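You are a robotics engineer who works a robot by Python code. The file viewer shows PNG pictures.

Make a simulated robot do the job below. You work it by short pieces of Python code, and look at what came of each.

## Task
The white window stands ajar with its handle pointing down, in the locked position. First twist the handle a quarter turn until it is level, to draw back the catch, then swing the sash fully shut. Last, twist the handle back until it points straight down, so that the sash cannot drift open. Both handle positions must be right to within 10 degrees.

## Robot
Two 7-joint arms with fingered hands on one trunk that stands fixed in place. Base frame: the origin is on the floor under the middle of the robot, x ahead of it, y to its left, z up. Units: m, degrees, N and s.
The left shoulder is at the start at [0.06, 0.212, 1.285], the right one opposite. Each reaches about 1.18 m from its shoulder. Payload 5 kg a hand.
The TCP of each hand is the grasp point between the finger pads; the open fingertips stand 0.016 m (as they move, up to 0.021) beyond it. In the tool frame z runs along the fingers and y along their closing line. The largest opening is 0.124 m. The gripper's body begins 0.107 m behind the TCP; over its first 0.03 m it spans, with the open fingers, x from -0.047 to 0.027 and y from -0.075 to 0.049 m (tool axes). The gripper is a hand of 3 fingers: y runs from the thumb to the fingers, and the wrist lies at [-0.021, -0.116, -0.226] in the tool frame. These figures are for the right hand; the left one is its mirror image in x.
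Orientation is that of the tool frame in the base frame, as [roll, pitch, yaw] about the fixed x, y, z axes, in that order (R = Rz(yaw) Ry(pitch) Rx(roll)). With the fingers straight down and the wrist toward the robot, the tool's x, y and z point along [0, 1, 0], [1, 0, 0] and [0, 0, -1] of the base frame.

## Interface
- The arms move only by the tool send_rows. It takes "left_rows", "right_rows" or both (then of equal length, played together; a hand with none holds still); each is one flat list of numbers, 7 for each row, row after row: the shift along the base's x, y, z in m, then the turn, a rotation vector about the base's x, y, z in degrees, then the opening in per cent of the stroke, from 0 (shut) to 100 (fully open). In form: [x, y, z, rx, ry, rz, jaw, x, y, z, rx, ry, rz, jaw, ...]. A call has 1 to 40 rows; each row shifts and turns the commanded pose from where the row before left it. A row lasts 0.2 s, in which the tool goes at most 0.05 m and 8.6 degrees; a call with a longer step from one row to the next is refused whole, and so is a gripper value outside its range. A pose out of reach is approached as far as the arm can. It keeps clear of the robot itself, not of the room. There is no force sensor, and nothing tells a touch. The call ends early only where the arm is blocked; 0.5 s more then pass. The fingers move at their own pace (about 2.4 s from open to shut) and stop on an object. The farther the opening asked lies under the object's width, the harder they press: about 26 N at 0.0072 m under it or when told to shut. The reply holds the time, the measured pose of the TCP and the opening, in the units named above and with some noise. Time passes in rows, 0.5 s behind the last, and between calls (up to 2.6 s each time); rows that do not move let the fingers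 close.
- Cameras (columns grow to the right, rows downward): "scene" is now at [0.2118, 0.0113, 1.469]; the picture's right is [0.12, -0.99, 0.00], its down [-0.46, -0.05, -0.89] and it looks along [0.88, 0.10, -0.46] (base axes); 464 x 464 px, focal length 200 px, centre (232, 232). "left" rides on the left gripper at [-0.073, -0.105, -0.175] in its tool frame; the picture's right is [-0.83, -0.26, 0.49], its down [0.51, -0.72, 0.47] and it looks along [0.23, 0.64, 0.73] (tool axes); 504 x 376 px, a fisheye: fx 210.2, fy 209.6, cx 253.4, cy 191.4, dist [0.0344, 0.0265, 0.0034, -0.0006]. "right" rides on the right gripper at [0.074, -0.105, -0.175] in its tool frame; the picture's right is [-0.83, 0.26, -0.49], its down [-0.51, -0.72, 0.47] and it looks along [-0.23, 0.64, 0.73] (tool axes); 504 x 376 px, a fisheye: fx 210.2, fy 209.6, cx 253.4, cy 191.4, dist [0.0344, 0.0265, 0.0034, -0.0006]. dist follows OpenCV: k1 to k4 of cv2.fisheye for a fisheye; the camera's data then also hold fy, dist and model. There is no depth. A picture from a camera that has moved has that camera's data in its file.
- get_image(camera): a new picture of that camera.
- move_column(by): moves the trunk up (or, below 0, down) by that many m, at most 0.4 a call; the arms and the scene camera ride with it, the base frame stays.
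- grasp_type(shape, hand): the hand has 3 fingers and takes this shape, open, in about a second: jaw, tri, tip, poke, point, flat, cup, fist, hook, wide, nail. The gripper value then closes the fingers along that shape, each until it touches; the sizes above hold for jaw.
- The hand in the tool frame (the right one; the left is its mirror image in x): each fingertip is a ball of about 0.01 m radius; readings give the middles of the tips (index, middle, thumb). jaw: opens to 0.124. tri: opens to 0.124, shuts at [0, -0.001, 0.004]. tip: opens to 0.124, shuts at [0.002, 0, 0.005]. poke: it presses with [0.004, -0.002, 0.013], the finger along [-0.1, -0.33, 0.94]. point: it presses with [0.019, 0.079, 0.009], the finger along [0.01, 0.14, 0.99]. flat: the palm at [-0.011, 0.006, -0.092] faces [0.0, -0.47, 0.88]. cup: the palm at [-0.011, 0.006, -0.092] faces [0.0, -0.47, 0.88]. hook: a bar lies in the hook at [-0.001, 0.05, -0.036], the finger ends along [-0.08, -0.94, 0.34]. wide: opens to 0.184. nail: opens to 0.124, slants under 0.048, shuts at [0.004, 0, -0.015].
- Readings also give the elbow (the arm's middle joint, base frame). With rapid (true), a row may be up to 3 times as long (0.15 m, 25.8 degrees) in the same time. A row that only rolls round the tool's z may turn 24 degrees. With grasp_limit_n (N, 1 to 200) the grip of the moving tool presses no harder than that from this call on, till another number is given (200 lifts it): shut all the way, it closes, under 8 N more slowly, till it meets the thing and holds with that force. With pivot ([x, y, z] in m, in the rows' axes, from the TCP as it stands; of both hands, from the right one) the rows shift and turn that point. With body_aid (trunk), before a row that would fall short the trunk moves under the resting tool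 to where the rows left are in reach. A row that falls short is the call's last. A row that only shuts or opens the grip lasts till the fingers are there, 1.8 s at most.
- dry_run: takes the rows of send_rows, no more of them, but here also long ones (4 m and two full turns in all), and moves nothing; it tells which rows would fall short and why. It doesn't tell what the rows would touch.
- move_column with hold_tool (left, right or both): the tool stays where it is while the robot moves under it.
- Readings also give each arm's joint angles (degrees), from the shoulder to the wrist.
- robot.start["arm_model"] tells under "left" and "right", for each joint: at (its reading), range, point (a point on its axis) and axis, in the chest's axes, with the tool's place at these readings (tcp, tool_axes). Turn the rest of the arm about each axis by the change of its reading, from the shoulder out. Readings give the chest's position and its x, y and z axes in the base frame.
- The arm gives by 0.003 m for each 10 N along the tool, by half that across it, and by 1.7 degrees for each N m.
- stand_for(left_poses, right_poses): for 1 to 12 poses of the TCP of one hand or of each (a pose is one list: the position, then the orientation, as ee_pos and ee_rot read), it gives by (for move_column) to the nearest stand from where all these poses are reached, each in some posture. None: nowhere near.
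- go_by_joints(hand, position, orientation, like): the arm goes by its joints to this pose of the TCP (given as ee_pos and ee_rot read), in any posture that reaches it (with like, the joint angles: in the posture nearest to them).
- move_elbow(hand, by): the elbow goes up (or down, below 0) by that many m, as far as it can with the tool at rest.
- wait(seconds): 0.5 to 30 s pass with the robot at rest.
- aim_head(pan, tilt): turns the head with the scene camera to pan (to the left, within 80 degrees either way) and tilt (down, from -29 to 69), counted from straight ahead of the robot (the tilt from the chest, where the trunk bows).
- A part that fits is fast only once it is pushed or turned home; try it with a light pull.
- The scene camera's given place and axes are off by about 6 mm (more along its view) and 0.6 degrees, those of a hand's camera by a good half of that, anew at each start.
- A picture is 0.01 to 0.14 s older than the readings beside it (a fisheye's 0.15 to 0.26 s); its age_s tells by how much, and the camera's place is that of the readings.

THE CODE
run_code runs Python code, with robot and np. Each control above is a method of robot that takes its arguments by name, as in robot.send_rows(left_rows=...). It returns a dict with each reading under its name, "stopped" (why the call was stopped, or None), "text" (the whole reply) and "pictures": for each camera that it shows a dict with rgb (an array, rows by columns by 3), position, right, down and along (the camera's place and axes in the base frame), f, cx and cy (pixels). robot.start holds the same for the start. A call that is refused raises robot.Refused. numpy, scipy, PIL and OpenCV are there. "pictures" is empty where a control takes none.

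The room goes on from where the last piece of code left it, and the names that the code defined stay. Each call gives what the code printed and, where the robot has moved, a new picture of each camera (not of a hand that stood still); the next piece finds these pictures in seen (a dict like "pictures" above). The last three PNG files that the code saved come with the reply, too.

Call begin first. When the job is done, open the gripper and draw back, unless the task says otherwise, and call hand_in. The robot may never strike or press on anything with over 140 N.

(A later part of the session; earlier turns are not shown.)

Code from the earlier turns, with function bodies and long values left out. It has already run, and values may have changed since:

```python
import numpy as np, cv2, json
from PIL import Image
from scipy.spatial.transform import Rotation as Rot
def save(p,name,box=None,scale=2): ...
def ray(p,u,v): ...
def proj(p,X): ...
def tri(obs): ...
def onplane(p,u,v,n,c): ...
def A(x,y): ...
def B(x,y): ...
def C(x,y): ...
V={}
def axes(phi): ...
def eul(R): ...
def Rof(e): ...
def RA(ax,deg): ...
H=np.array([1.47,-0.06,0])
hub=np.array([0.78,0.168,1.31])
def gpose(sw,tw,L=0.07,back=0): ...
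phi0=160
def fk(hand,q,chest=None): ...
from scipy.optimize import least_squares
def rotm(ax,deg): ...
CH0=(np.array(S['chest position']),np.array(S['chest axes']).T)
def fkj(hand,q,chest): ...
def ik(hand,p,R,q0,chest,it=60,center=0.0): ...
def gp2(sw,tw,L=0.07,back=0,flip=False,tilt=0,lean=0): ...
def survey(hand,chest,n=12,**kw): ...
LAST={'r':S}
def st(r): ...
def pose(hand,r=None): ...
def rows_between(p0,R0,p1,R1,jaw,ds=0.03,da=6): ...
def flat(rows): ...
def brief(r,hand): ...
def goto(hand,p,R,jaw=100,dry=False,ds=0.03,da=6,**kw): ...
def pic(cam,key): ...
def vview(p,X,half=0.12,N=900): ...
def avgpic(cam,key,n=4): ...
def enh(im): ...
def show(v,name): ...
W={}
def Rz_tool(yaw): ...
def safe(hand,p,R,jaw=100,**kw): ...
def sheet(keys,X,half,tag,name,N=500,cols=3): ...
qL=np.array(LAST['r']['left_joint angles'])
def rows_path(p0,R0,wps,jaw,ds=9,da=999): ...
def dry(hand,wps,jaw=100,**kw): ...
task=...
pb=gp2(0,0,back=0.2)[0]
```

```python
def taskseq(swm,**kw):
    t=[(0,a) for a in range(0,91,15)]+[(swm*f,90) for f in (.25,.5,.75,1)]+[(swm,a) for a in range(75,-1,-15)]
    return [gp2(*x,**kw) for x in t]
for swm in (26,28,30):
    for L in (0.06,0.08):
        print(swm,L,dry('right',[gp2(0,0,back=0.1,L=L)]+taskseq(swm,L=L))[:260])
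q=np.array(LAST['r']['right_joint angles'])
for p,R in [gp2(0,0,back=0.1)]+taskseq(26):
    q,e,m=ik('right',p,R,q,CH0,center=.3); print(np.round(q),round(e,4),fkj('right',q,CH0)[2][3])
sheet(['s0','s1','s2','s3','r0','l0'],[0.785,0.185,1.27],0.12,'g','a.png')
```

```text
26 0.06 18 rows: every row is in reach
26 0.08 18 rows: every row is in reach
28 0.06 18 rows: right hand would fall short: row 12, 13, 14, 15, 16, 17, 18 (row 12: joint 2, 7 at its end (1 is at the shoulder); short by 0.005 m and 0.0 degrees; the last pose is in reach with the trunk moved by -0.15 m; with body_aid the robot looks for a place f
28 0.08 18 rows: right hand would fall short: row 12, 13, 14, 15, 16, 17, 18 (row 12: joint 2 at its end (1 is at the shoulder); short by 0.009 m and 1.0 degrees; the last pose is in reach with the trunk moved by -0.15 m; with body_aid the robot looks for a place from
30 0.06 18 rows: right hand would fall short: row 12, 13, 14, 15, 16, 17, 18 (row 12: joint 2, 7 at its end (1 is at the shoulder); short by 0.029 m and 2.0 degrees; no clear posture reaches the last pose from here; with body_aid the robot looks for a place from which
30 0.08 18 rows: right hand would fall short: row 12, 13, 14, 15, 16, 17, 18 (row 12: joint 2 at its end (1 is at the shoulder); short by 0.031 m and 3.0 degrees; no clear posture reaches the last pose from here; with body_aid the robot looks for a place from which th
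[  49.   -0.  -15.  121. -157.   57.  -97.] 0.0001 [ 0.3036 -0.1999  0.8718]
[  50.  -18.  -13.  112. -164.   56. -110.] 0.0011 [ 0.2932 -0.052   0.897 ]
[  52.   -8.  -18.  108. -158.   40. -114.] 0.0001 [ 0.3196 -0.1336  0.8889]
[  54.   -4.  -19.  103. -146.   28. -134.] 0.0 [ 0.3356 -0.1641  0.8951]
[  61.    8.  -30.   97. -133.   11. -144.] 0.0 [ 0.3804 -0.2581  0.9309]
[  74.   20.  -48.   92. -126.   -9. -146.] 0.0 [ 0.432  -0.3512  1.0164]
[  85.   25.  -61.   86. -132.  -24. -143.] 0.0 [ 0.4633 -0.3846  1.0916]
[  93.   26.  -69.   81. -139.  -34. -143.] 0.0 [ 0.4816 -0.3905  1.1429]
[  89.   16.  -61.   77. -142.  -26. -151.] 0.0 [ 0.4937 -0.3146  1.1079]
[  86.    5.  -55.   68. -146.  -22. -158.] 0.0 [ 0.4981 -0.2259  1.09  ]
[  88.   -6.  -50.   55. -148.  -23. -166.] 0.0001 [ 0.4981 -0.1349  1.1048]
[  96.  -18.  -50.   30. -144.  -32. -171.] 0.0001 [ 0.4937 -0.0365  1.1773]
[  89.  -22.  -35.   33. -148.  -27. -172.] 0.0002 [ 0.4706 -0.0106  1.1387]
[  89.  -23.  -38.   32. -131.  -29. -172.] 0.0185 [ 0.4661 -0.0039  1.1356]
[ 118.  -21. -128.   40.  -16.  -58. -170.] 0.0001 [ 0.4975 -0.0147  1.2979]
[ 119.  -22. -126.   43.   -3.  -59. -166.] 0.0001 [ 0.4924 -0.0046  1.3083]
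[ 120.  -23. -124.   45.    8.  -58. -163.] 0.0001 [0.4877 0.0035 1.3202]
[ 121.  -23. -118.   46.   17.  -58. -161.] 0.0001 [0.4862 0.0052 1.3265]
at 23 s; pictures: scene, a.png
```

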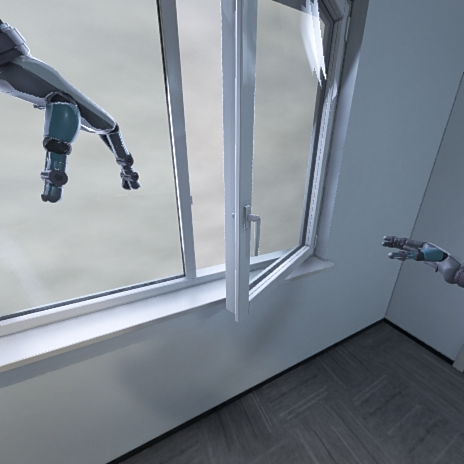

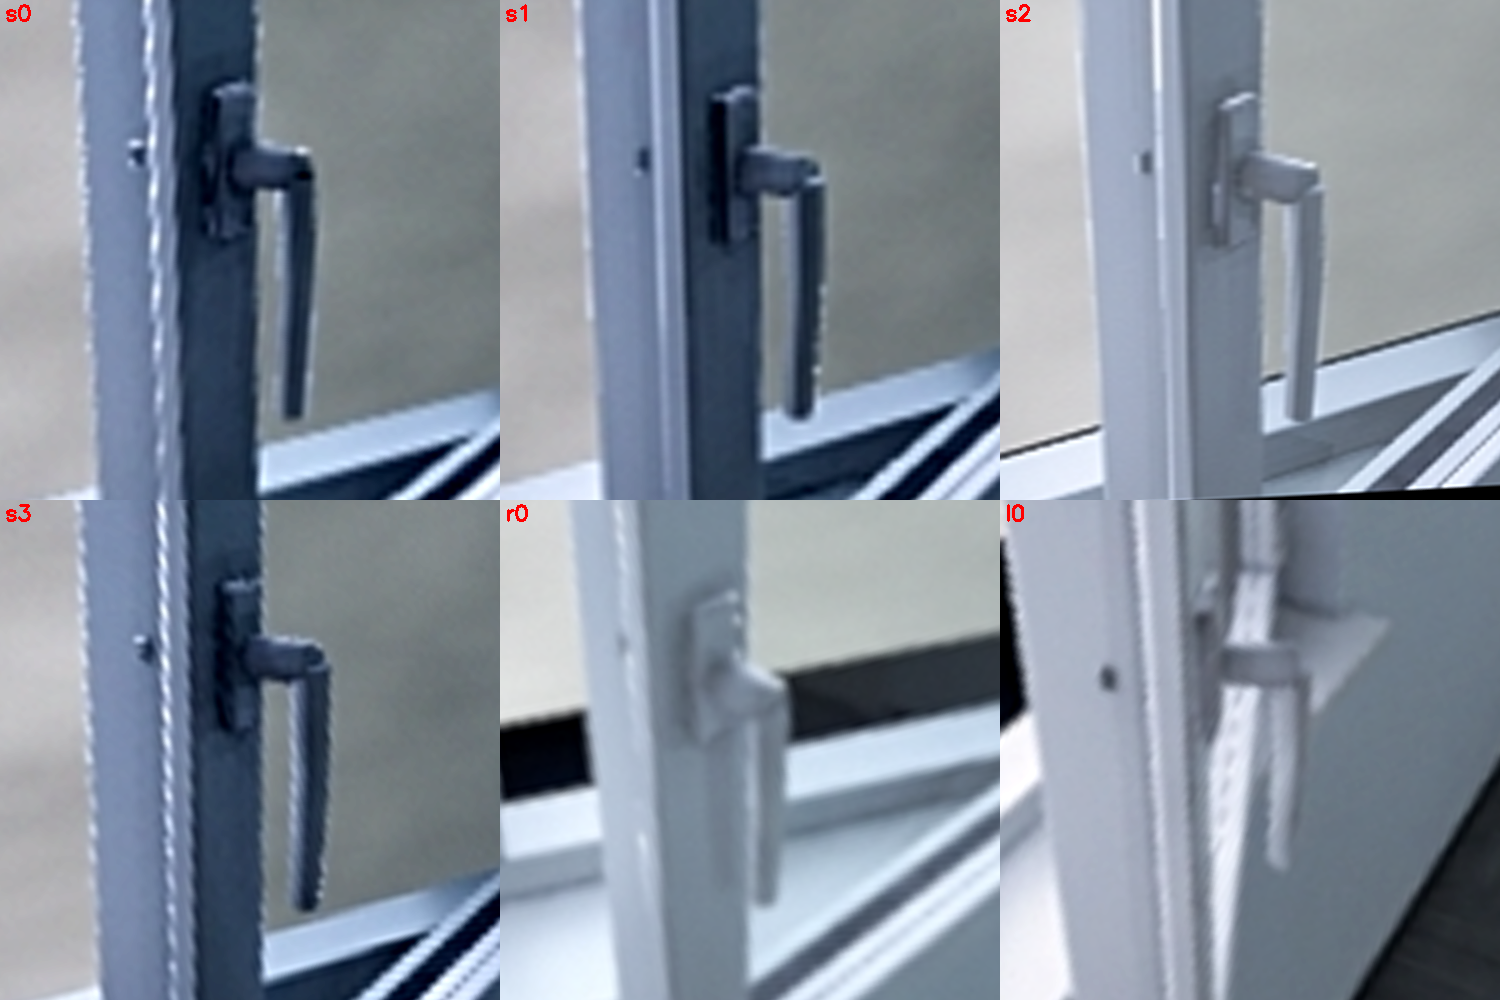

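```python
for k in V: V[k]['cam']={'s':'scene','r':'right','l':'left'}[k[0]]
OBS=[]
def ob(name,wk,u,v,sig=0.7):
    w=W[wk]; o,d=ray(w,u,v); src=w['src']; uv=proj(src,o+d); OBS.append((name,src,uv,sig,wk))
def obs_raw(name,k,u,v,sig=0.7): OBS.append((name,V[k],np.array([u,v]),sig,k))
for wk,u,v in [('r1t',250,127),('r3t',243,143),('r5t',263,152),('s1t',266,103),('s2t',262,114),('r2t',247,146)]: ob('hu_b',wk,u,v,1)
for wk,u,v in [('r4b',246,116),('s0b',247,119),('s1b',248,121),('s3b',255,122),('r0b',231,138)]: ob('hl_t',wk,u,v)
for wk,u,v in [('r4b',250,232),('s0b',257,242),('s1b',260,243),('s3b',255,240)]: ob('hl_b',wk,u,v)
for wk,u,v in [('r0b',433,378),('r4b',419,390),('l0b',412,319),('s0b',442,369),('s1b',453,368),('s3b',449,359)]: ob('sillR',wk,u,v)
for wk,u,v in [('r0b',186,272),('r4b',172,231),('l0b',206,240),('s0b',205,247),('s1b',212,250),('s3b',218,240)]: ob('gl_hb',wk,u,v)
for wk,u,v in [('r1t',190,12),('r2t',198,24),('r3t',194,24),('r5t',186,58)]: ob('gl_ht',wk,u,v,1.2)
for wk,u,v in [('r0m',252,114),('r4m',261,103),('r5m',262,104),('s0m',255,110),('s1m',257,110),('s3m',258,107)]: ob('keeper',wk,u,v)
for wk,u,v in [('r0m',246,381),('r5m',260,416),('s0m',251,406),('s1m',253,404),('s3m',253,403)]: ob('mull',wk,u,v)
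for wk,u,v in [('r2',368,142),('r3',363,143),('r1',351,110),('r4',383,125),('s0g',218,90),('s1g',226,94),('s2g',226,98),('s3g',230,82),('r0g',203,103)]: ob('pTL',wk,u,v)
for wk,u,v in [('r2',471,142),('r3',461,149),('r1',462,110),('r4',473,120),('s0g',250,83),('s1g',257,87),('s2g',255,92),('r0g',238,93)]: ob('pTR',wk,u,v)
for wk,u,v in [('r2',367,390),('r3',363,396),('r1',358,385),('s0g',220,241),('s1g',227,245),('s2g',226,247),('s3g',231,232),('r0g',205,243)]: ob('pBL',wk,u,v)
for wk,u,v in [('r2',471,390),('r4',474,388)]: ob('pBR',wk,u,v)
for wk,u,v in [('r2',419,728),('r3',446,724),('s0g',294,419),('s1g',301,420),('s2g',300,421),('s3g',308,411),('r0g',266,406),('l0g',279,367)]: ob('tip',wk,u,v)
for wk,u,v in [('r2',419,225),('r3',452,225),('r1',443,263),('r4',368,258),('s0g',305,180),('s1g',314,181),('s2g',314,189),('s3g',319,169),('l0g',307,176)]: ob('ltop',wk,u,v)
for wk,u,v in [('s0g',138,154),('s1g',144,160),('s2g',146,162),('s3g',145,148),('r0g',122,143),('l0g',109,178)]: ob('catch',wk,u,v)
def raw6(name,k,x0,y0,x,y): obs_raw(name,k,x0+x/6,y0+y/6)
raw6('sc','s0',130,120,397,1032); raw6('sc','r0',100,30,192,882); raw6('sc','l0',240,40,566,897)
obs_raw('sc','s1',479/2,746/2); obs_raw('sc','s3',604/2,577/2); obs_raw('sc','r1',797/2.5,838/2.5,1)
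raw6('so','s0',130,120,319,966); raw6('so','r0',100,30,148,782); raw6('so','l0',240,40,449,891); obs_raw('so','s1',452/2,712/2); obs_raw('so','s3',583/2,546/2)
raw6('gl_fb','s0',130,120,450,903); raw6('gl_fb','r0',100,30,286,785); obs_raw('gl_fb','s3',634/2,543/2); obs_raw('gl_fb','s1',501/2,694/2); obs_raw('gl_fb','r1',771/2.5,766/2.5,1)
obs_raw('sillL','s3',143/2,553/2)
obs_raw('mullT','s1',369/2,70/2,1); obs_raw('mullT','s2',391/2,342/2,1)
obs_raw('sct','s2',478/2,249/2,1)
X0=dict(Hx=1.46,Hy=-0.055,phi=160,phw=135,z1=1.05,z2=.97,z3=1.98,a1=.06,a2=.7,a3=.76,b0=0,zb=.99,zt=2.0,zs=.92,zst=2.1,ah=.73,bp=.01,zh=1.31,w=.016,h=.04,bt=.04,ztip=1.18,bf=.055,zlt=1.31,
        ac=.75,bc=-.04,zc=1.31,ao=.745,bo=-.07,zo=.93,ka=.75,kb=-.03,kz=1.34,ma=.75,mb=-.02,mz=.95,mzt=2.0,sa1=-.06,sa2=1.6,sb=.1,sz=.89)
names=list(X0)
def model(x):
    g=dict(zip(names,x)); Hh=np.array([g['Hx'],g['Hy'],0]); s,n=axes(g['phi']); sw,nw=axes(g['phw']); Z=np.array([0,0,1.])
    f=lambda a,b,z: Hh+a*s-b*n+z*Z; fw=lambda a,b,z: Hh+a*sw-b*nw+z*Z
    return dict(hu_b=f(0,0,g['z3']),hl_t=f(0,0,g['z1']),hl_b=f(0,0,g['z2']),gl_hb=f(g['a1'],g['b0'],g['zb']),gl_ht=f(g['a1'],g['b0'],g['zt']),gl_fb=f(g['a2'],g['b0'],g['zb']),
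      sc=f(g['a3'],g['b0'],g['zs']),sct=f(g['a3'],g['b0'],g['zst']),so=f(g['ao'],g['bo'],g['zo']),catch=f(g['ac'],g['bc'],g['zc']),
      pTL=f(g['ah']+g['w'],g['bp'],g['zh']+g['h']),pTR=f(g['ah']-g['w'],g['bp'],g['zh']+g['h']),pBL=f(g['ah']+g['w'],g['bp'],g['zh']-g['h']),pBR=f(g['ah']-g['w'],g['bp'],g['zh']-g['h']),
      tip=f(g['ah'],g['bt'],g['ztip']),ltop=f(g['ah'],g['bf'],g['zlt']),keeper=fw(g['ka'],g['kb'],g['kz']),mull=fw(g['ma'],g['mb'],g['mz']),mullT=fw(g['ma'],g['mb'],g['mzt']),sillR=fw(g['sa1'],g['sb'],g['sz']),sillL=fw(g['sa2'],g['sb'],g['sz']))
CAMS=['scene','right','left']
def corr(p,c):
    M=np.column_stack([p['right'],p['down'],p['along']]); q=dict(p); q['position']=p['position']+M@c[:3]
    M2=M@Rot.from_rotvec(np.radians(c[3:])).as_matrix(); q['right'],q['down'],q['along']=M2.T; return q
def res(x,det=False):
    P=model(x[:len(names)]); c=x[len(names):].reshape(3,6); out=[]; cache={}
    for nm,src,uv,sig,wk in OBS:
        if id(src) not in cache: cache[id(src)]=corr(src,c[CAMS.index(src['cam'])])
        e=proj(cache[id(src)],P[nm])-uv; out+=list(e/sig)
        if det and np.abs(e).max()>1.2: print(nm,wk,e)
    out+=list((c/np.array([[.005,.005,.008,.6,.6,.6],[.003,.003,.004,.4,.4,.4],[.003,.003,.004,.4,.4,.4]])).ravel())
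    return np.array(out)
def BA():
    global G,CC
    sol=least_squares(res,np.r_[list(X0.values()),np.zeros(18)],loss='soft_l1',x_scale='jac')
    sd=np.sqrt(np.diag(np.linalg.pinv(sol.jac.T@sol.jac)))
    G=dict(zip(names,sol.x)); CC=dict(zip(CAMS,sol.x[len(names):].reshape(3,6)))
    print({k:(round(float(v),4),round(float(e),4)) for (k,v),e in zip(G.items(),sd)}); print(CC); print('rms',np.sqrt(np.mean(res(sol.x,True)**2)))
    print({k:v for k,v in model(sol.x).items() if k in('tip','ltop','sc','mull','keeper')})
BA()
```

```text
{'Hx': (1.4799, 0.0061), 'Hy': (-0.0554, 0.0017), 'phi': (159.9401, 0.2161), 'phw': (135.1088, 0.203), 'z1': (1.0377, 0.0029), 'z2': (0.9555, 0.0035), 'z3': (1.9902, 0.0055), 'a1': (0.07, 0.006), 'a2': (0.7065, 0.0053), 'a3': (0.7709, 0.0053), 'b0': (-0.0059, 0.0034), 'zb': (0.9818, 0.0026), 'zt': (2.0438, 0.0072), 'zs': (0.9281, 0.0035), 'zst': (2.1014, 0.0058), 'ah': (0.7385, 0.0053), 'bp': (0.0028, 0.0035), 'zh': (1.3186, 0.0011), 'w': (0.0138, 0.0004), 'h': (0.0353, 0.0004), 'bt': (0.0369, 0.0036), 'ztip': (1.1967, 0.0013), 'bf': (0.0431, 0.0037), 'zlt': (1.3188, 0.0012), 'ac': (0.7549, 0.0062), 'bc': (-0.0433, 0.0044), 'zc': (1.3191, 0.0022), 'ao': (0.7584, 0.0065), 'bo': (-0.0751, 0.0052), 'zo': (0.9435, 0.0061), 'ka': (0.7574, 0.0042), 'kb': (-0.029, 0.0057), 'kz': (1.3196, 0.0016), 'ma': (0.7626, 0.0043), 'mb': (-0.0292, 0.0072), 'mz': (0.9306, 0.0041), 'mzt': (2.096, 0.0057), 'sa1': (-0.0618, 0.007), 'sa2': (1.6257, 0.0095), 'sb': (0.116, 0.0063), 'sz': (0.8801, 0.0055)}
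{'scene': array([-0.0043, -0.0067,  0.0066, -0.0305, -0.0845,  0.1639]), 'right': array([ 0.0052, -0.0008,  0.0014,  0.3285,  0.1393,  0.1766]), 'left': array([ 0.0013, -0.003 , -0.0014, -0.3544,  0.6039, -0.2474])}
pTL s2g [-0.2124  1.6877]
pTL r0g [-2.6814  1.8429]
pBL r3 [-1.2279 -0.2406]
pBL r0g [-1.6429  0.0792]
mullT s1 [-1.6514 -0.0292]
rms 0.6908590309933894
{'sc': array([0.7578, 0.2146, 0.9281]), 'tip': array([0.7736, 0.1633, 1.1967]), 'ltop': array([0.7715, 0.1575, 1.3188]), 'keeper': array([0.9638, 0.4998, 1.3196]), 'mull': array([0.9602, 0.5036, 0.9306])}
at 23 s; pictures: none, as the robot has not moved
```

```python
def setgeom():
    global H,phi0,hub
    H=np.array([G['Hx'],G['Hy'],0]); phi0=G['phi']; s,n=axes(phi0); hub=H+G['ah']*s-0.039*n+[0,0,G['zh']]
setgeom(); print(hub)
for p,y in [([0.97,-0.2,1.28],115),([0.95,-0.2,1.28],110),([0.93,-0.2,1.27],105)]:
    if safe('right',p,Rz_tool(y)): break
qL=np.array(LAST['r']['left_joint angles'])
for p,R in [([0.62,0.45,1.10],Rz_tool(0)),([0.60,0.50,1.10],Rz_tool(10)),([0.62,0.3,1.10],Rz_tool(-15)),([0.62,0.2,1.05],Rz_tool(0)),([0.65,0.1,1.10],Rz_tool(15)),([0.68,0.03,1.15],Rz_tool(35))]:
    q,e,m=ik('left',np.array(p),R,[40,20,-20,120,0,-70,-52],CH0,center=.3)
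    print(p,np.round(q),round(e,4),round(m,1),fkj('left',q,CH0)[2][3])
    print(np.array([fkj('left',qL+(q-qL)*t,CH0)[0] for t in np.linspace(0,1,5)]))
```

```text
[0.7729 0.1613 1.3186]
NOT MOVED: right hand would fall short: row 6 (row 6: joint 7 at its end (1 is at the shoulder); short by 0.008 m and 3.0 degrees; the last pose is in reach with the trunk moved by -0.05 m; with body_aid the robot looks for a place from which the rows are in reach)
right fingertips at the last pose, as now bent (base frame): [[1.032, -0.167, 1.29], [1.033, -0.166, 1.265], [0.903, -0.229, 1.281]]
t 24.3 stopped None right [0.9493, -0.1999, 1.2808] [-172.4, -89.6, 102.5] gap 0.1238 q [92.1, 18.6, -6.1, 39.1, -79.2, 84.7, -161.7] elbow [0.4989, -0.3601, 1.1554] chest [0.0411, -0.0001, 1.2925]
[0.62, 0.45, 1.1] [-41.  74.  47. 121.  18.  20. -35.] 0.0 22.5 [-0.0224  0.6804  1.2184]
[[0.467  0.38   1.4403]
 [0.6225 0.3986 1.3644]
 [0.7068 0.4266 1.2803]
 [0.7062 0.4505 1.1922]
 [0.62   0.45   1.1   ]]
[0.6, 0.5, 1.1] [-43.  69.  50. 124.  25.  14. -43.] 0.0 20.1 [-0.0675  0.6678  1.2037]
[[0.467  0.38   1.4403]
 [0.6122 0.3959 1.3526]
 [0.6893 0.4305 1.2595]
 [0.6848 0.475  1.1727]
 [0.6    0.5    1.1   ]]
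[0.62, 0.3, 1.1] [ 10.  97. -15. 126.  51.  30. -66.] 0.0 17.8 [0.1052 0.6883 1.3259]
[[0.467  0.38   1.4403]
 [0.5948 0.3963 1.3501]
 [0.6735 0.394  1.2535]
 [0.6863 0.3586 1.1647]
 [0.62   0.3    1.1   ]]
[0.62, 0.2, 1.05] [ 16.  54. -12. 136.  25. -14. -65.] 0.0 7.7 [0.0582 0.5937 0.9936]
[[0.467  0.38   1.4403]
 [0.5754 0.4203 1.3049]
 [0.642  0.4018 1.1713]
 [0.6591 0.3211 1.0766]
 [0.62   0.2    1.05  ]]
[0.65, 0.1, 1.1] [ 32.  28. -26. 140.  -3. -47. -59.] 0.0 4.0 [0.1598 0.4213 0.8646]
[[0.467  0.38   1.4403]
 [0.5698 0.4501 1.2735]
 [0.6414 0.4086 1.121 ]
 [0.6741 0.2714 1.0499]
 [0.65   0.1    1.1   ]]
[0.68, 0.03, 1.15] [ 45.   8. -40. 132. -34. -71. -54.] 0.0 12.2 [0.2642 0.256  0.8529]
[[0.467  0.38   1.4403]
 [0.5816 0.4915 1.2526]
 [0.6719 0.4381 1.0806]
 [0.7209 0.25   1.0311]
 [0.68   0.03   1.15  ]]
at 24 s; pictures: scene, right
```

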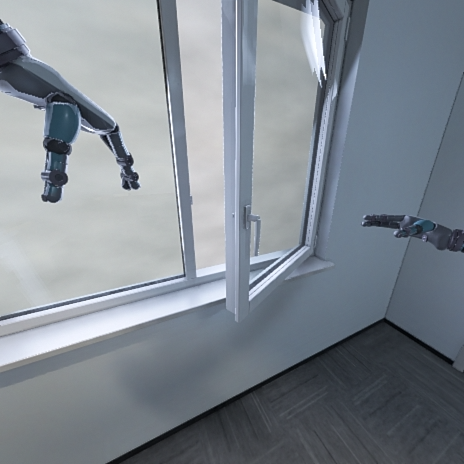

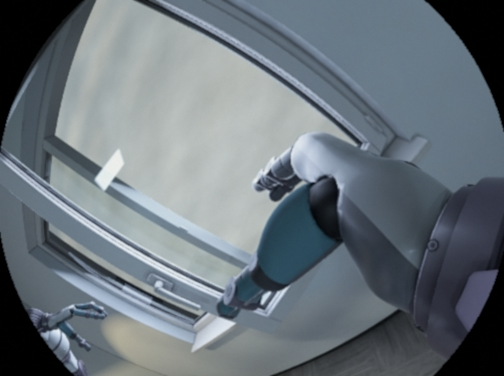

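```python
def clear(p,R,hand='left',sw=0):
    m=-1 if hand=='left' else 1
    pts=[p+R@[m*x,y,z] for x in(-.037,.031) for y in(-.083,.091) for z in(-.15,.016)]+[p+R@[m*.074,-.105,-.175]]
    s,n=axes(phi0-sw); sw_,nw=axes(G['phw']); ds=[];dw=[]
    for x in pts:
        a=(x-H)@s; b=-(x-H)@n
        ds.append(np.hypot(max(a-.775,0),max(b-.045,-.08-b,0)))
        dw.append(-(x-H)@nw-(0.12 if x[2]<0.95 else 0))
    return round(min(ds),3),round(min(dw),3)
q1,_,_=ik('left',np.array([0.60,0.25,1.06]),Rz_tool(-5),[16,54,-12,136,25,-14,-65],CH0,center=.3); print(q1)
wp=[fkj('left',qL+(q1-qL)*t,CH0)[:2] for t in (.25,.5,.75,1)]
wp+=[(np.array([0.64,0.12,1.05]),Rz_tool(10)),(np.array([0.69,0.04,1.14]),Rz_tool(35)),(np.array([0.72,0.05,1.2]),Rz_tool(55)),gp2(0,0,back=0.09)]
for p,R in wp: print(p,clear(p,R))
print(dry('left',wp))
print(dry('left',wp+taskseq(27)))
```

```text
[  4.0262  68.1476  -2.5175 134.818   31.7018   0.5826 -62.0518]
[0.5824 0.4065 1.3203] (np.float64(0.136), np.float64(0.237))
[0.649  0.3947 1.2004] (np.float64(0.081), np.float64(0.219))
[0.6569 0.3384 1.1067] (np.float64(0.061), np.float64(0.229))
[0.6  0.25 1.06] (np.float64(0.129), np.float64(0.331))
[0.64 0.12 1.05] (np.float64(0.102), np.float64(0.408))
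[0.69 0.04 1.14] (np.float64(0.096), np.float64(0.46))
[0.72 0.05 1.2 ] (np.float64(0.095), np.float64(0.43))
[0.742  0.0768 1.2486] (np.float64(0.068), np.float64(0.374))
8 rows: every row is in reach
25 rows: every row is in reach
at 24 s; pictures: scene
```

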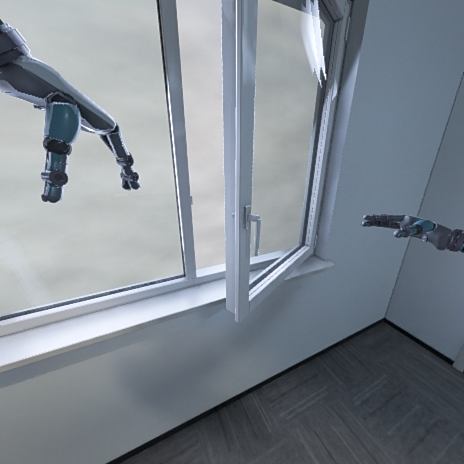

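```python
def run(hand,wps,jaw,ds=0.025,da=5,check=True,start=None,**kw):
    p0,R0=start if start else pose(hand)
    rows=rows_path(p0,R0,wps,jaw,ds,da)
    for i in range(0,len(rows),40):
        if check:
            t=robot.dry_run(**{hand+'_rows':flat(rows[i:i+40])})['text']
            if not t.startswith('every row'): print('NOT MOVED',t); return None
        r=st(robot.send_rows(**{hand+'_rows':flat(rows[i:i+40])},**kw)); brief(r,hand)
        if r['stopped']: return None
    return r
wp2=list(wp); wp2[1]=(wp[1][0]+[-0.015,0.01,0],wp[1][1]); wp2[2]=(wp[2][0]+[-0.025,0.01,-0.01],wp[2][1])
print(dry('left',wp2+taskseq(27)))
r=run('left',wp2[:4],55)
st(robot.wait(seconds=0.7)); avgpic('left','l1')
W['l1']=vview(V['l1'],[0.785,0.185,1.27]); show(W['l1'],'a.png')
```

```text
25 rows: every row is in reach
t 30.4 stopped None left [0.5992, 0.2478, 1.0633] [-2.9, -90.0, 178.0] gap 0.068 q [4.0, 67.7, -2.1, 135.2, 47.6, -0.2, -78.0] elbow [0.0338, 0.6505, 1.0985] chest [0.0411, -0.0005, 1.2931]
at 31 s; pictures: scene, left, a.png
```

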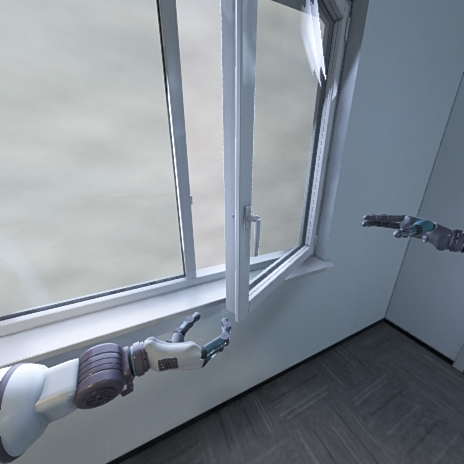

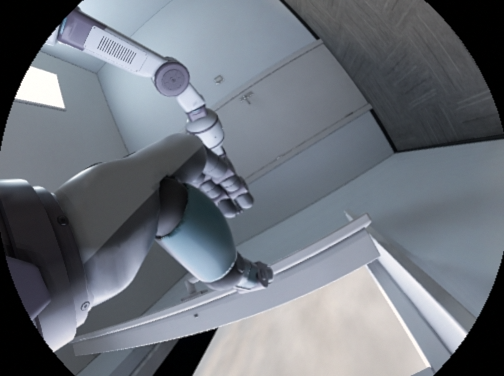

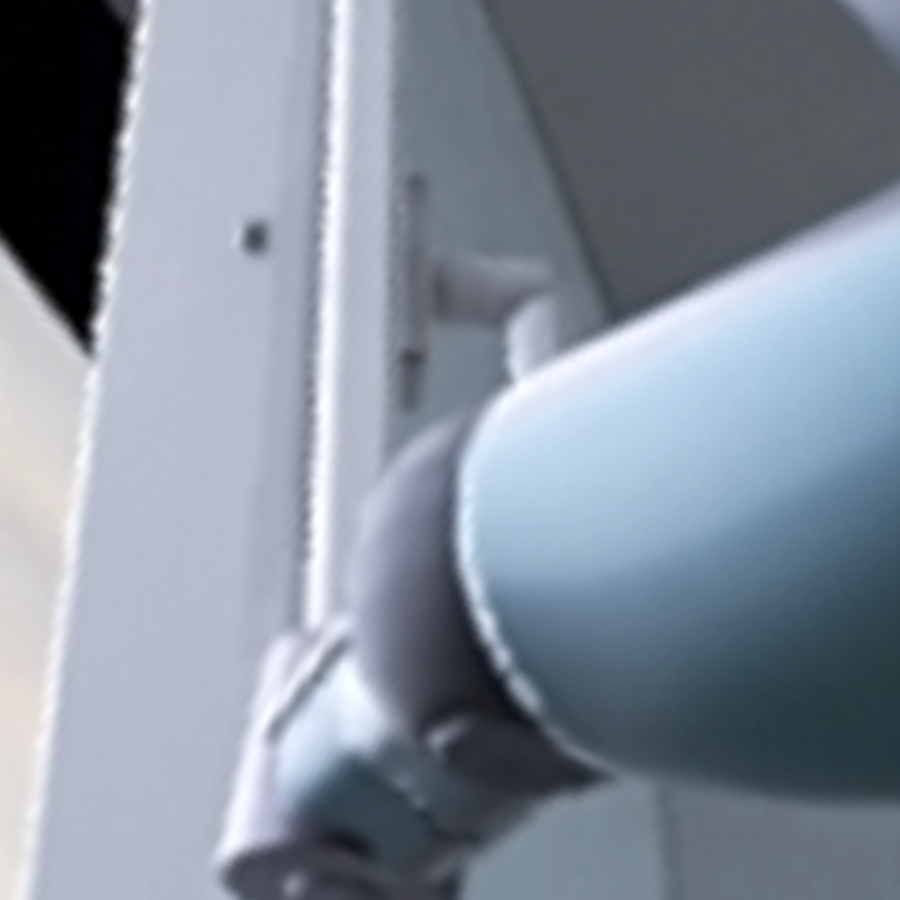

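```python
print(dry('left',wp2[4:]+taskseq(27)))
r=run('left',wp2[4:],55)
st(robot.wait(seconds=0.7)); avgpic('left','l2')
W['l2']=vview(V['l2'],[0.785,0.185,1.27]); show(W['l2'],'a.png')
print(LAST['r']['left_fingertips'])
print(dry('left',taskseq(27)))
```

```text
21 rows: every row is in reach
t 35.5 stopped None left [0.7422, 0.0763, 1.2475] [-19.6, -89.9, -90.4] gap 0.068 q [66.1, -1.2, -40.6, 110.5, -55.7, -95.6, -49.2] elbow [0.4039, 0.1804, 0.9543] chest [0.0415, -0.0004, 1.2927]
[[-0.0072, 0.0433, 0.0048], [0.0149, 0.0442, 0.0047], [-0.0008, -0.0449, 0.0036]]
17 rows: every row is in reach
at 36 s; pictures: scene, left, a.png
```

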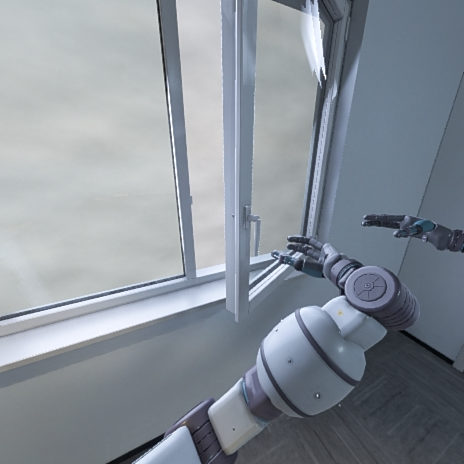

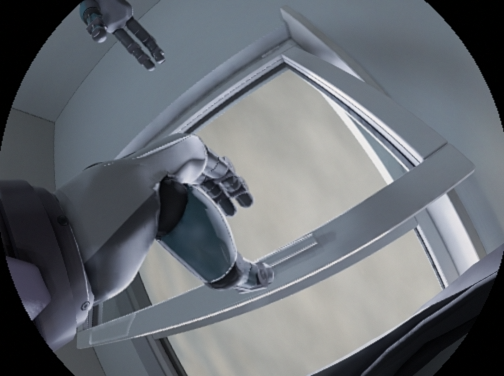

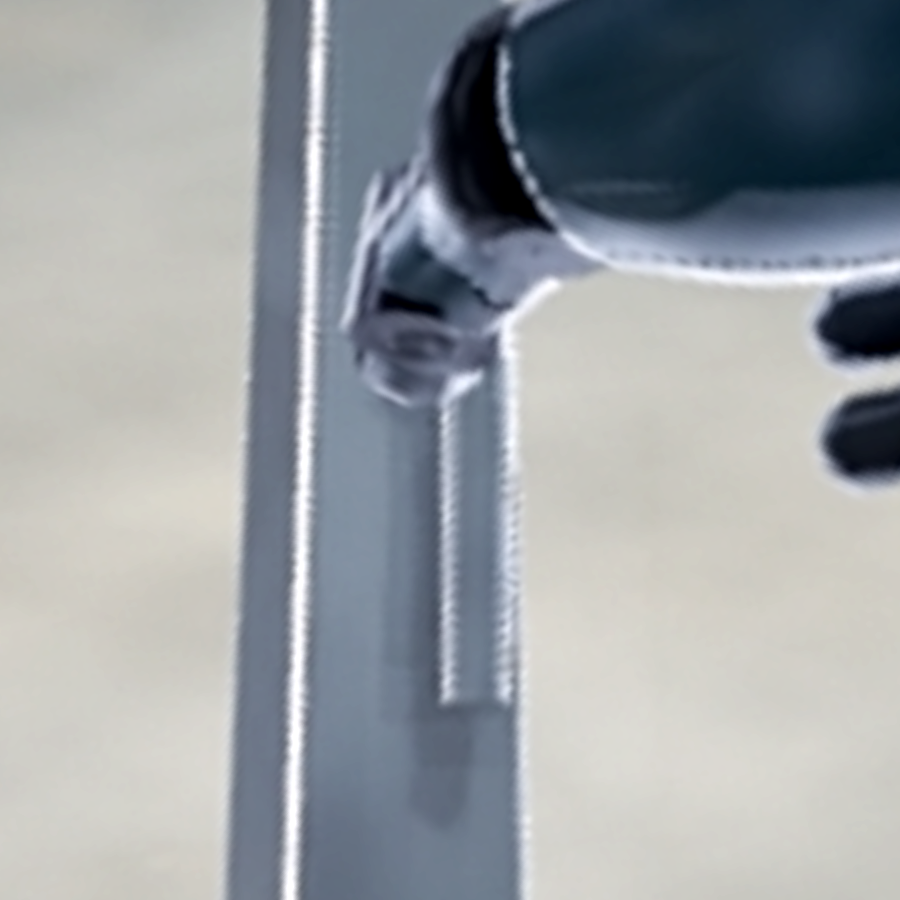

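```python
avgpic('right','r6')
ims=[]
for k,X,h,tag in [('l2',[0.775,0.205,0.96],.07,'c'),('l2',[1.45,-0.08,0.96],.16,'b'),('l1',[0.775,0.23,0.96],.07,'c'),('l2',[0.96,0.5,0.95],.1,'m'),('r6',[0.785,0.185,1.27],.12,'g'),('r6',[1.45,-0.08,0.96],.16,'b')]:
    W[k+tag]=vview(V[k],X,h,500); im=enh(W[k+tag]['rgb']).copy(); cv2.putText(im,k+tag,(5,20),cv2.FONT_HERSHEY_SIMPLEX,0.7,(255,0,0),2); ims.append(im)
Image.fromarray(np.vstack([np.hstack(ims[:3]),np.hstack(ims[3:])])).save('a.png')
```

```text
at 36 s; pictures: a.png
```

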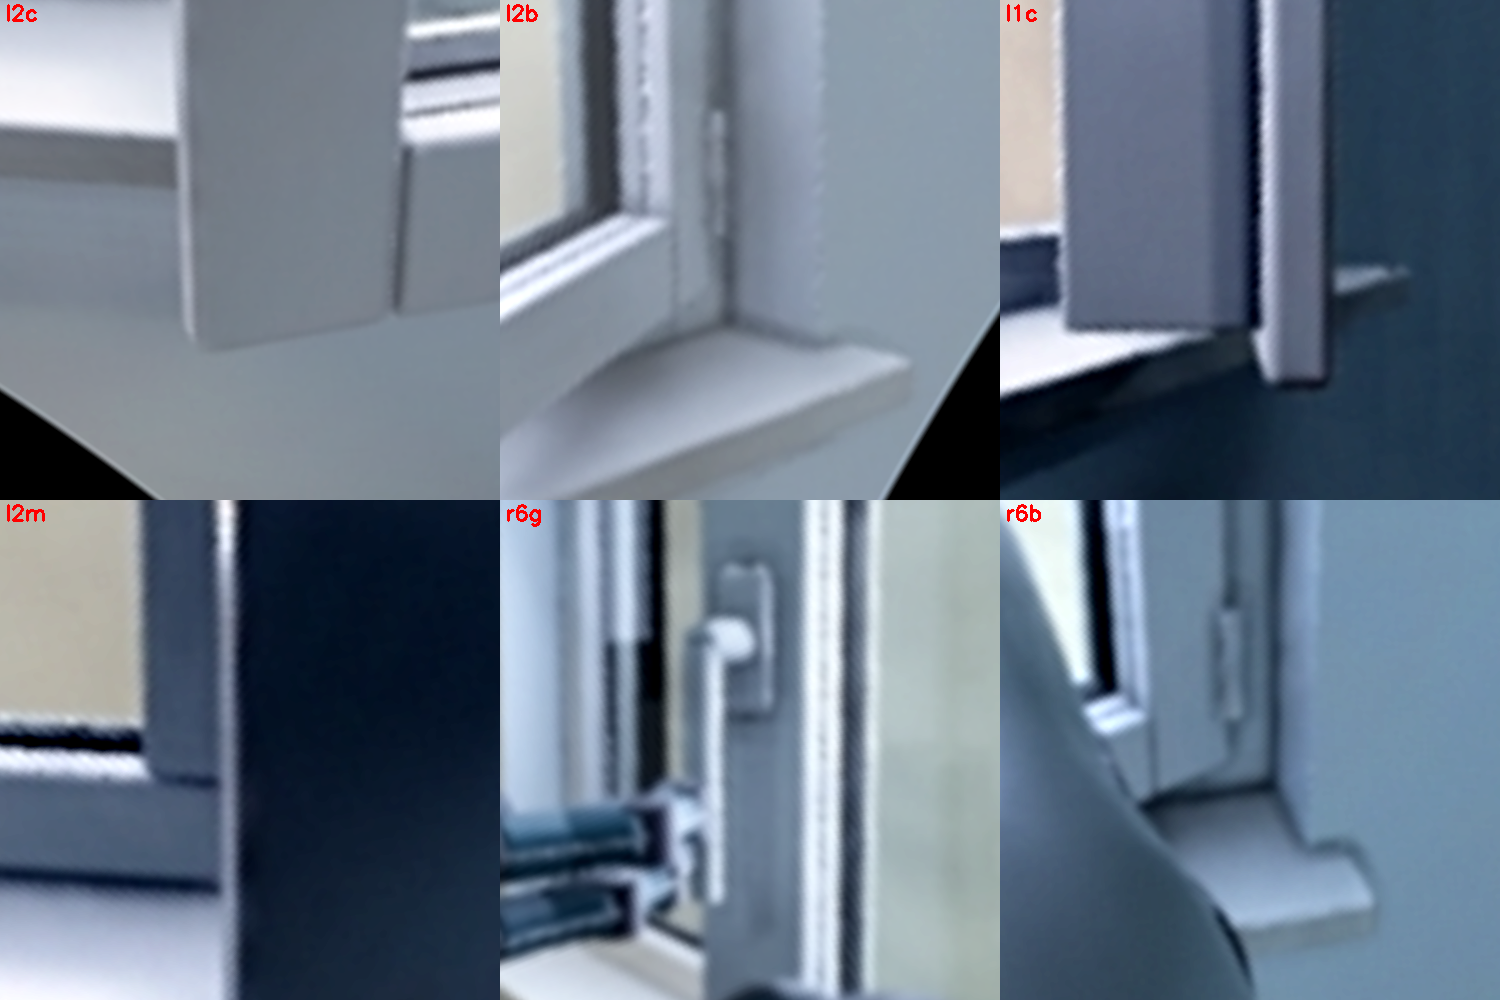

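```python
for a in [('tip','l2',477,703),('catch','l1',255,237),('sc','l2c',197,350),('gl_fb','l2c',403,146),('gl_hb','l2b',168,220),('hl_t','l2b',216,111),('hl_b','l2b',216,238),('sillR','l2b',411,361),
          ('sc','l1c',329,385),('so','l1c',63,328),('sillR','l1c',410,268),('hl_t','r6b',229,108),('hl_b','r6b',232,222),('gl_hb','r6b',147,216),('sillR','r6b',374,396),('pTL','r6g',224,68),('pTR','r6g',264,66),('pBR','r6g',266,212)]: ob(*a)
BA(); setgeom(); print(hub)
```

```text
{'Hx': (1.4794, 0.0036), 'Hy': (-0.0548, 0.0014), 'phi': (159.9092, 0.1821), 'phw': (135.184, 0.1917), 'z1': (1.038, 0.002), 'z2': (0.9549, 0.0022), 'z3': (1.9902, 0.0042), 'a1': (0.0655, 0.004), 'a2': (0.706, 0.0034), 'a3': (0.768, 0.0034), 'b0': (-0.0073, 0.0027), 'zb': (0.9796, 0.0015), 'zt': (2.0484, 0.006), 'zs': (0.9212, 0.0015), 'zst': (2.1039, 0.0048), 'ah': (0.7388, 0.0033), 'bp': (0.0034, 0.0029), 'zh': (1.3185, 0.001), 'w': (0.0137, 0.0004), 'h': (0.0353, 0.0003), 'bt': (0.0378, 0.003), 'ztip': (1.197, 0.0011), 'bf': (0.0438, 0.003), 'zlt': (1.3186, 0.0011), 'ac': (0.7541, 0.0037), 'bc': (-0.0434, 0.0031), 'zc': (1.3183, 0.0014), 'ao': (0.7519, 0.0039), 'bo': (-0.0808, 0.003), 'zo': (0.9342, 0.0017), 'ka': (0.7576, 0.0028), 'kb': (-0.0297, 0.0048), 'kz': (1.3194, 0.0015), 'ma': (0.7628, 0.0029), 'mb': (-0.0299, 0.0065), 'mz': (0.9302, 0.004), 'mzt': (2.0951, 0.0052), 'sa1': (-0.0629, 0.0037), 'sa2': (1.6257, 0.0058), 'sb': (0.1152, 0.0037), 'sz': (0.88, 0.0025)}
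{'scene': array([-0.0048, -0.0064,  0.0062, -0.0532, -0.1057,  0.1457]), 'right': array([0.005 , 0.    , 0.0009, 0.3346, 0.1394, 0.1757]), 'left': array([ 0.002 , -0.0013, -0.0007, -0.1231,  0.3071,  0.1663])}
pTL s2g [-0.2359  1.5426]
pTL r0g [-2.8351  1.7673]
pBL r3 [-1.2395 -0.2766]
pBL r0g [-1.7761 -0.0272]
tip r0g [ 0.2577 -1.2001]
sc r1 [ 1.7493 -0.7462]
mullT s1 [-1.6024 -0.0103]
rms 0.7230227477606801
{'sc': array([0.7607, 0.2159, 0.9212]), 'tip': array([0.7726, 0.1635, 1.197 ]), 'ltop': array([0.7706, 0.1579, 1.3186]), 'keeper': array([0.963 , 0.5003, 1.3194]), 'mull': array([0.9594, 0.5041, 0.9302])}
[0.7722 0.1624 1.3185]
at 36 s; pictures: none, as the robot has not moved
```

```python
LG=0.085
print(dry('left',[gp2(0,0,L=LG,back=0.06)]+taskseq(27,L=LG)))
r=run('left',[gp2(0,0,L=LG,back=0.06),gp2(0,0,L=LG,back=-0.001)],50,ds=0.012)
st(robot.wait(seconds=0.7)); print(pose('left')[0]-gp2(0,0,L=LG,back=-0.001)[0])
def look(tag,X,half=0.12,cams=('scene','left','right'),name='a.png',N=600):
    ims=[]
    for c in cams:
        k=c[0]+tag; avgpic(c,k,2); w=vview(corr(V[k],CC[c]),X,half,N); W[k]=w; im=enh(w['rgb']).copy(); cv2.putText(im,k,(5,20),cv2.FONT_HERSHEY_SIMPLEX,0.7,(255,0,0),2); ims.append(im)
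    Image.fromarray(np.hstack(ims)).save(name)
look('A',hub+[0,0,-0.05])
```

```text
18 rows: every row is in reach
t 38.4 stopped None left [0.7731, 0.164, 1.2329] [-125.3, -90.0, 15.2] gap 0.0618 q [65.6, 8.6, -36.7, 112.5, -46.9, -92.2, -46.1] elbow [0.4038, 0.2605, 0.9563] chest [0.0413, -0.0004, 1.2929]
[ 0.0005  0.0003 -0.0005]
at 39 s; pictures: scene, left, a.png
```

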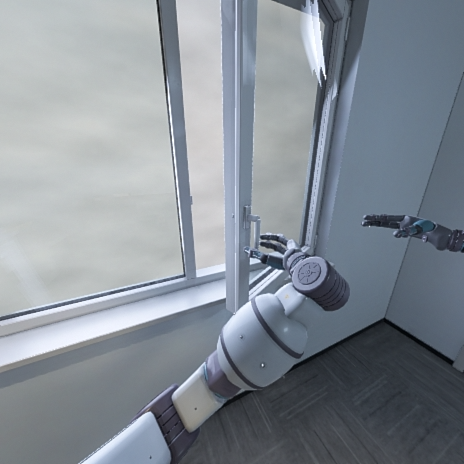

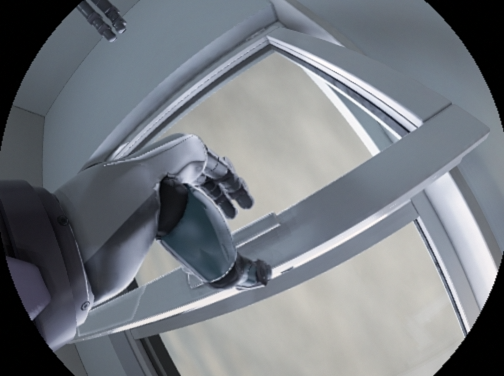

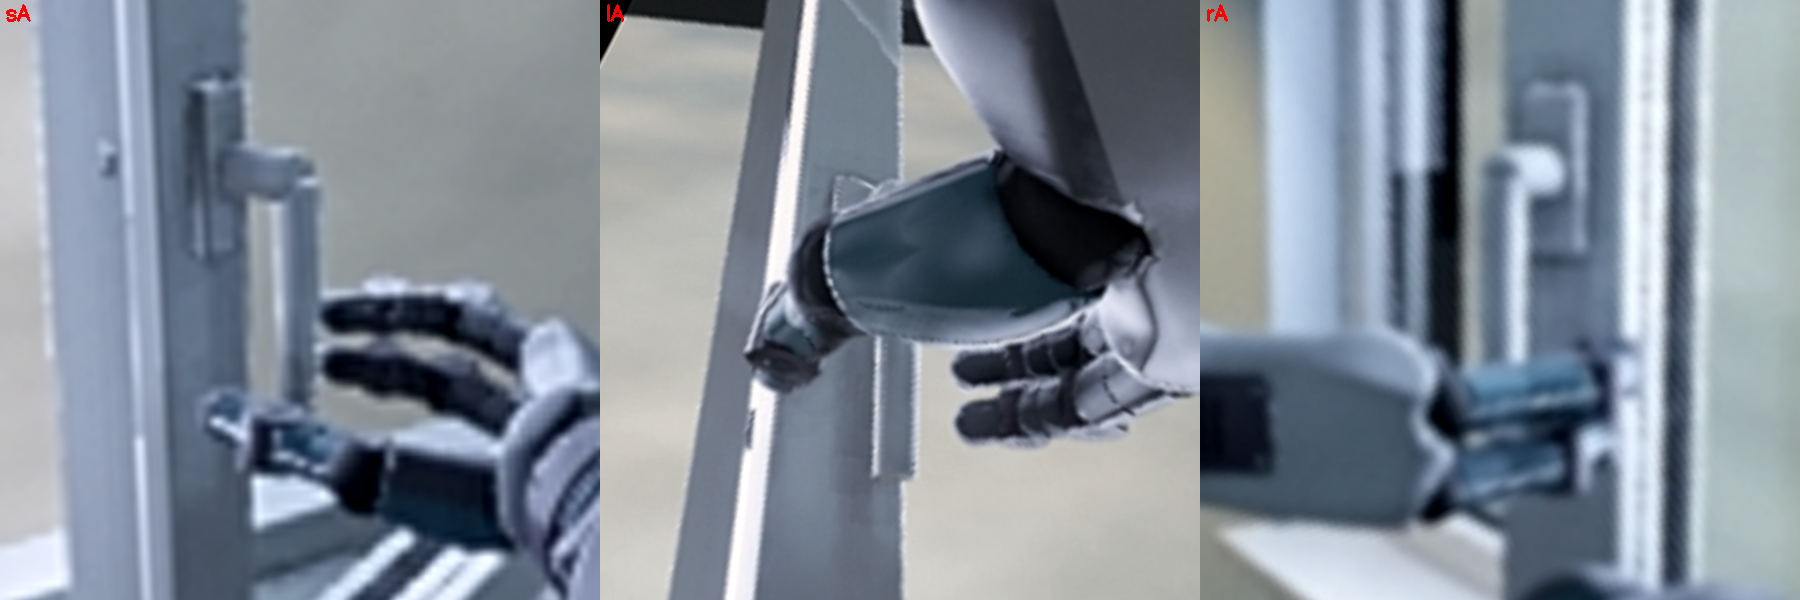

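```python
r=st(robot.send_rows(left_rows=[0,0,0,0,0,0,24])); brief(r,'left'); print(r['left_fingertips'])
r=st(robot.send_rows(left_rows=[0,0,0,0,0,0,0]*2)); brief(r,'left'); print(r['left_fingertips'])
print(pose('left')[0]-gp2(0,0,L=LG,back=-0.001)[0])
look('B',hub+[0,0,-0.05])
```

```text
t 41.0 stopped None left [0.7731, 0.1637, 1.233] [-12.5, -89.9, -97.7] gap 0.0282 q [65.6, 8.6, -36.7, 112.5, -46.9, -92.2, -46.1] elbow [0.4038, 0.2605, 0.9563] chest [0.0413, -0.0005, 1.2929]
[[-0.0082, 0.0239, 0.0046], [0.0164, 0.0252, 0.0059], [0.0005, -0.025, 0.0042]]
t 42.5 stopped None left [0.773, 0.1639, 1.233] [-54.1, -89.9, -56.1] gap 0.0108 q [65.6, 8.6, -36.7, 112.5, -46.9, -92.2, -46.1] elbow [0.4038, 0.2605, 0.9563] chest [0.0412, -0.0005, 1.2929]
[[-0.0077, 0.0154, 0.0045], [0.0152, 0.0151, 0.005], [0.0003, -0.0145, 0.0025]]
[ 0.0004  0.0006 -0.0005]
at 43 s; pictures: scene, left, a.png
```

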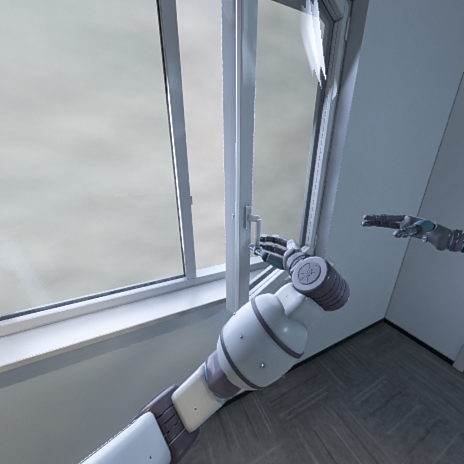

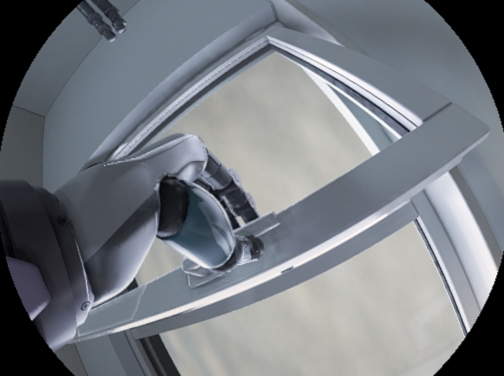

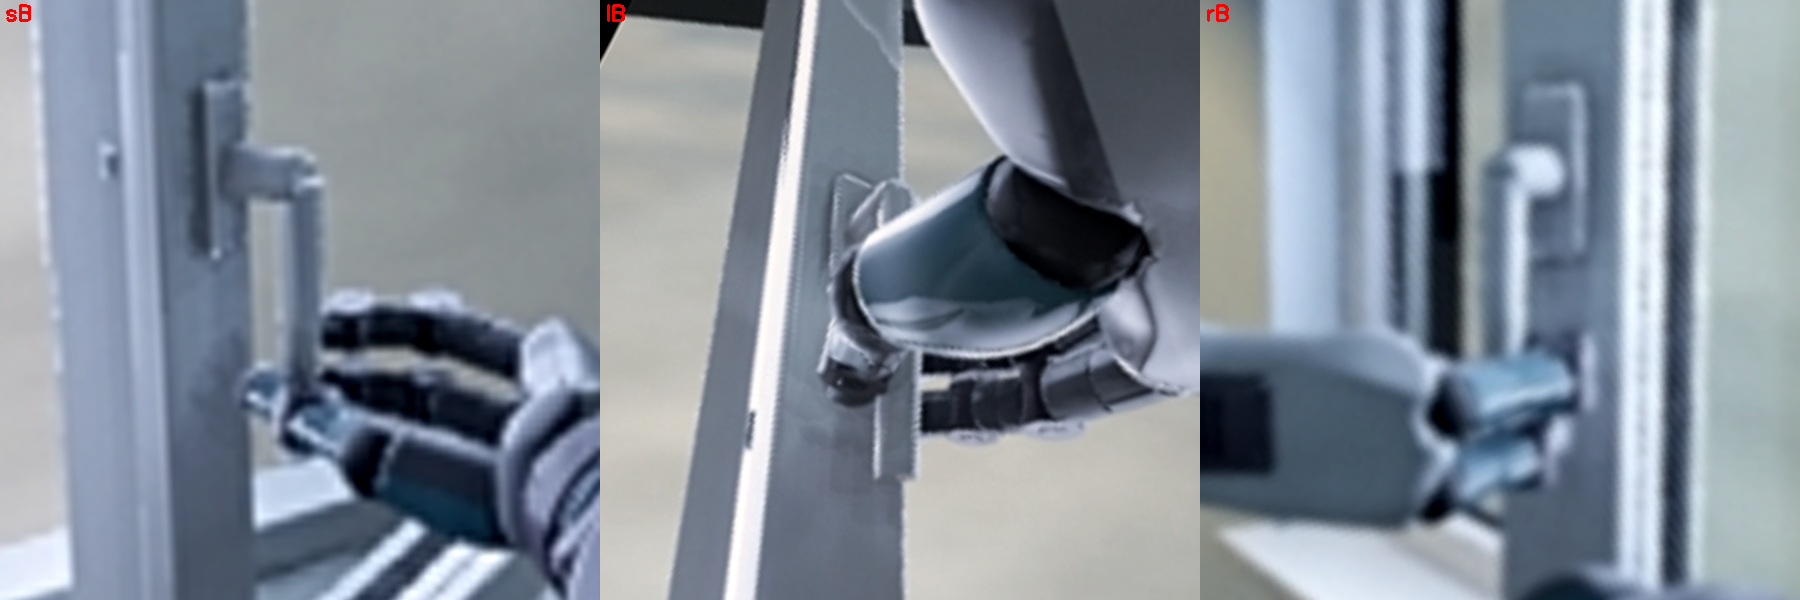

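```python
CUR=[0,0]
def gq(sw,tw): return gp2(sw,tw,L=LG,back=-0.001)
def err():
    p,R=pose('left'); pm,Rm=gq(*CUR)
    print('state',CUR,'pos err (tool, mm)',np.round(Rm.T@(p-pm)*1000,1),'rot err (tool, deg)',np.round(Rm.T@Rot.from_matrix(R@Rm.T).as_rotvec(degrees=True),2),'tips',LAST['r']['left_fingertips'])
def step(sw,tw,dsw=0.8,dtw=3,jaw=0):
    global CUR
    n=int(max(1,np.ceil(abs(sw-CUR[0])/dsw),np.ceil(abs(tw-CUR[1])/dtw)))
    wps=[gq(CUR[0]+(sw-CUR[0])*i/n,CUR[1]+(tw-CUR[1])*i/n) for i in range(1,n+1)]
    r=run('left',wps,jaw,ds=0.04,da=8,start=gq(*CUR))
    if r: CUR=[sw,tw]
    st(robot.wait(seconds=0.5)); err(); return r
err()
step(0,12,dtw=2)
look('C',hub+[0,0,-0.05])
```

```text
state [0, 0] pos err (tool, mm) [-0.5  0.2  0.7] rot err (tool, deg) [-0.11  0.06  0.08] tips [[-0.0077, 0.0154, 0.0045], [0.0152, 0.0151, 0.005], [0.0003, -0.0145, 0.0025]]
t 44.2 stopped None left [0.7801, 0.1611, 1.2375] [91.0, -78.1, 158.2] gap 0.0105 q [67.5, 12.7, -41.6, 111.0, -49.5, -90.1, -30.8] elbow [0.4092, 0.2927, 0.9678] chest [0.0367, 0.0021, 1.2928]
state [0, 12] pos err (tool, mm) [ 3.7 -8.4  0.4] rot err (tool, deg) [-0.87 -0.36 -0.1 ] tips [[-0.0069, 0.0024, -0.0013], [0.0147, 0.0051, -0.0004], [0.0014, -0.0124, 0.0018]]
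at 49 s; pictures: scene, right, left, a.png
```

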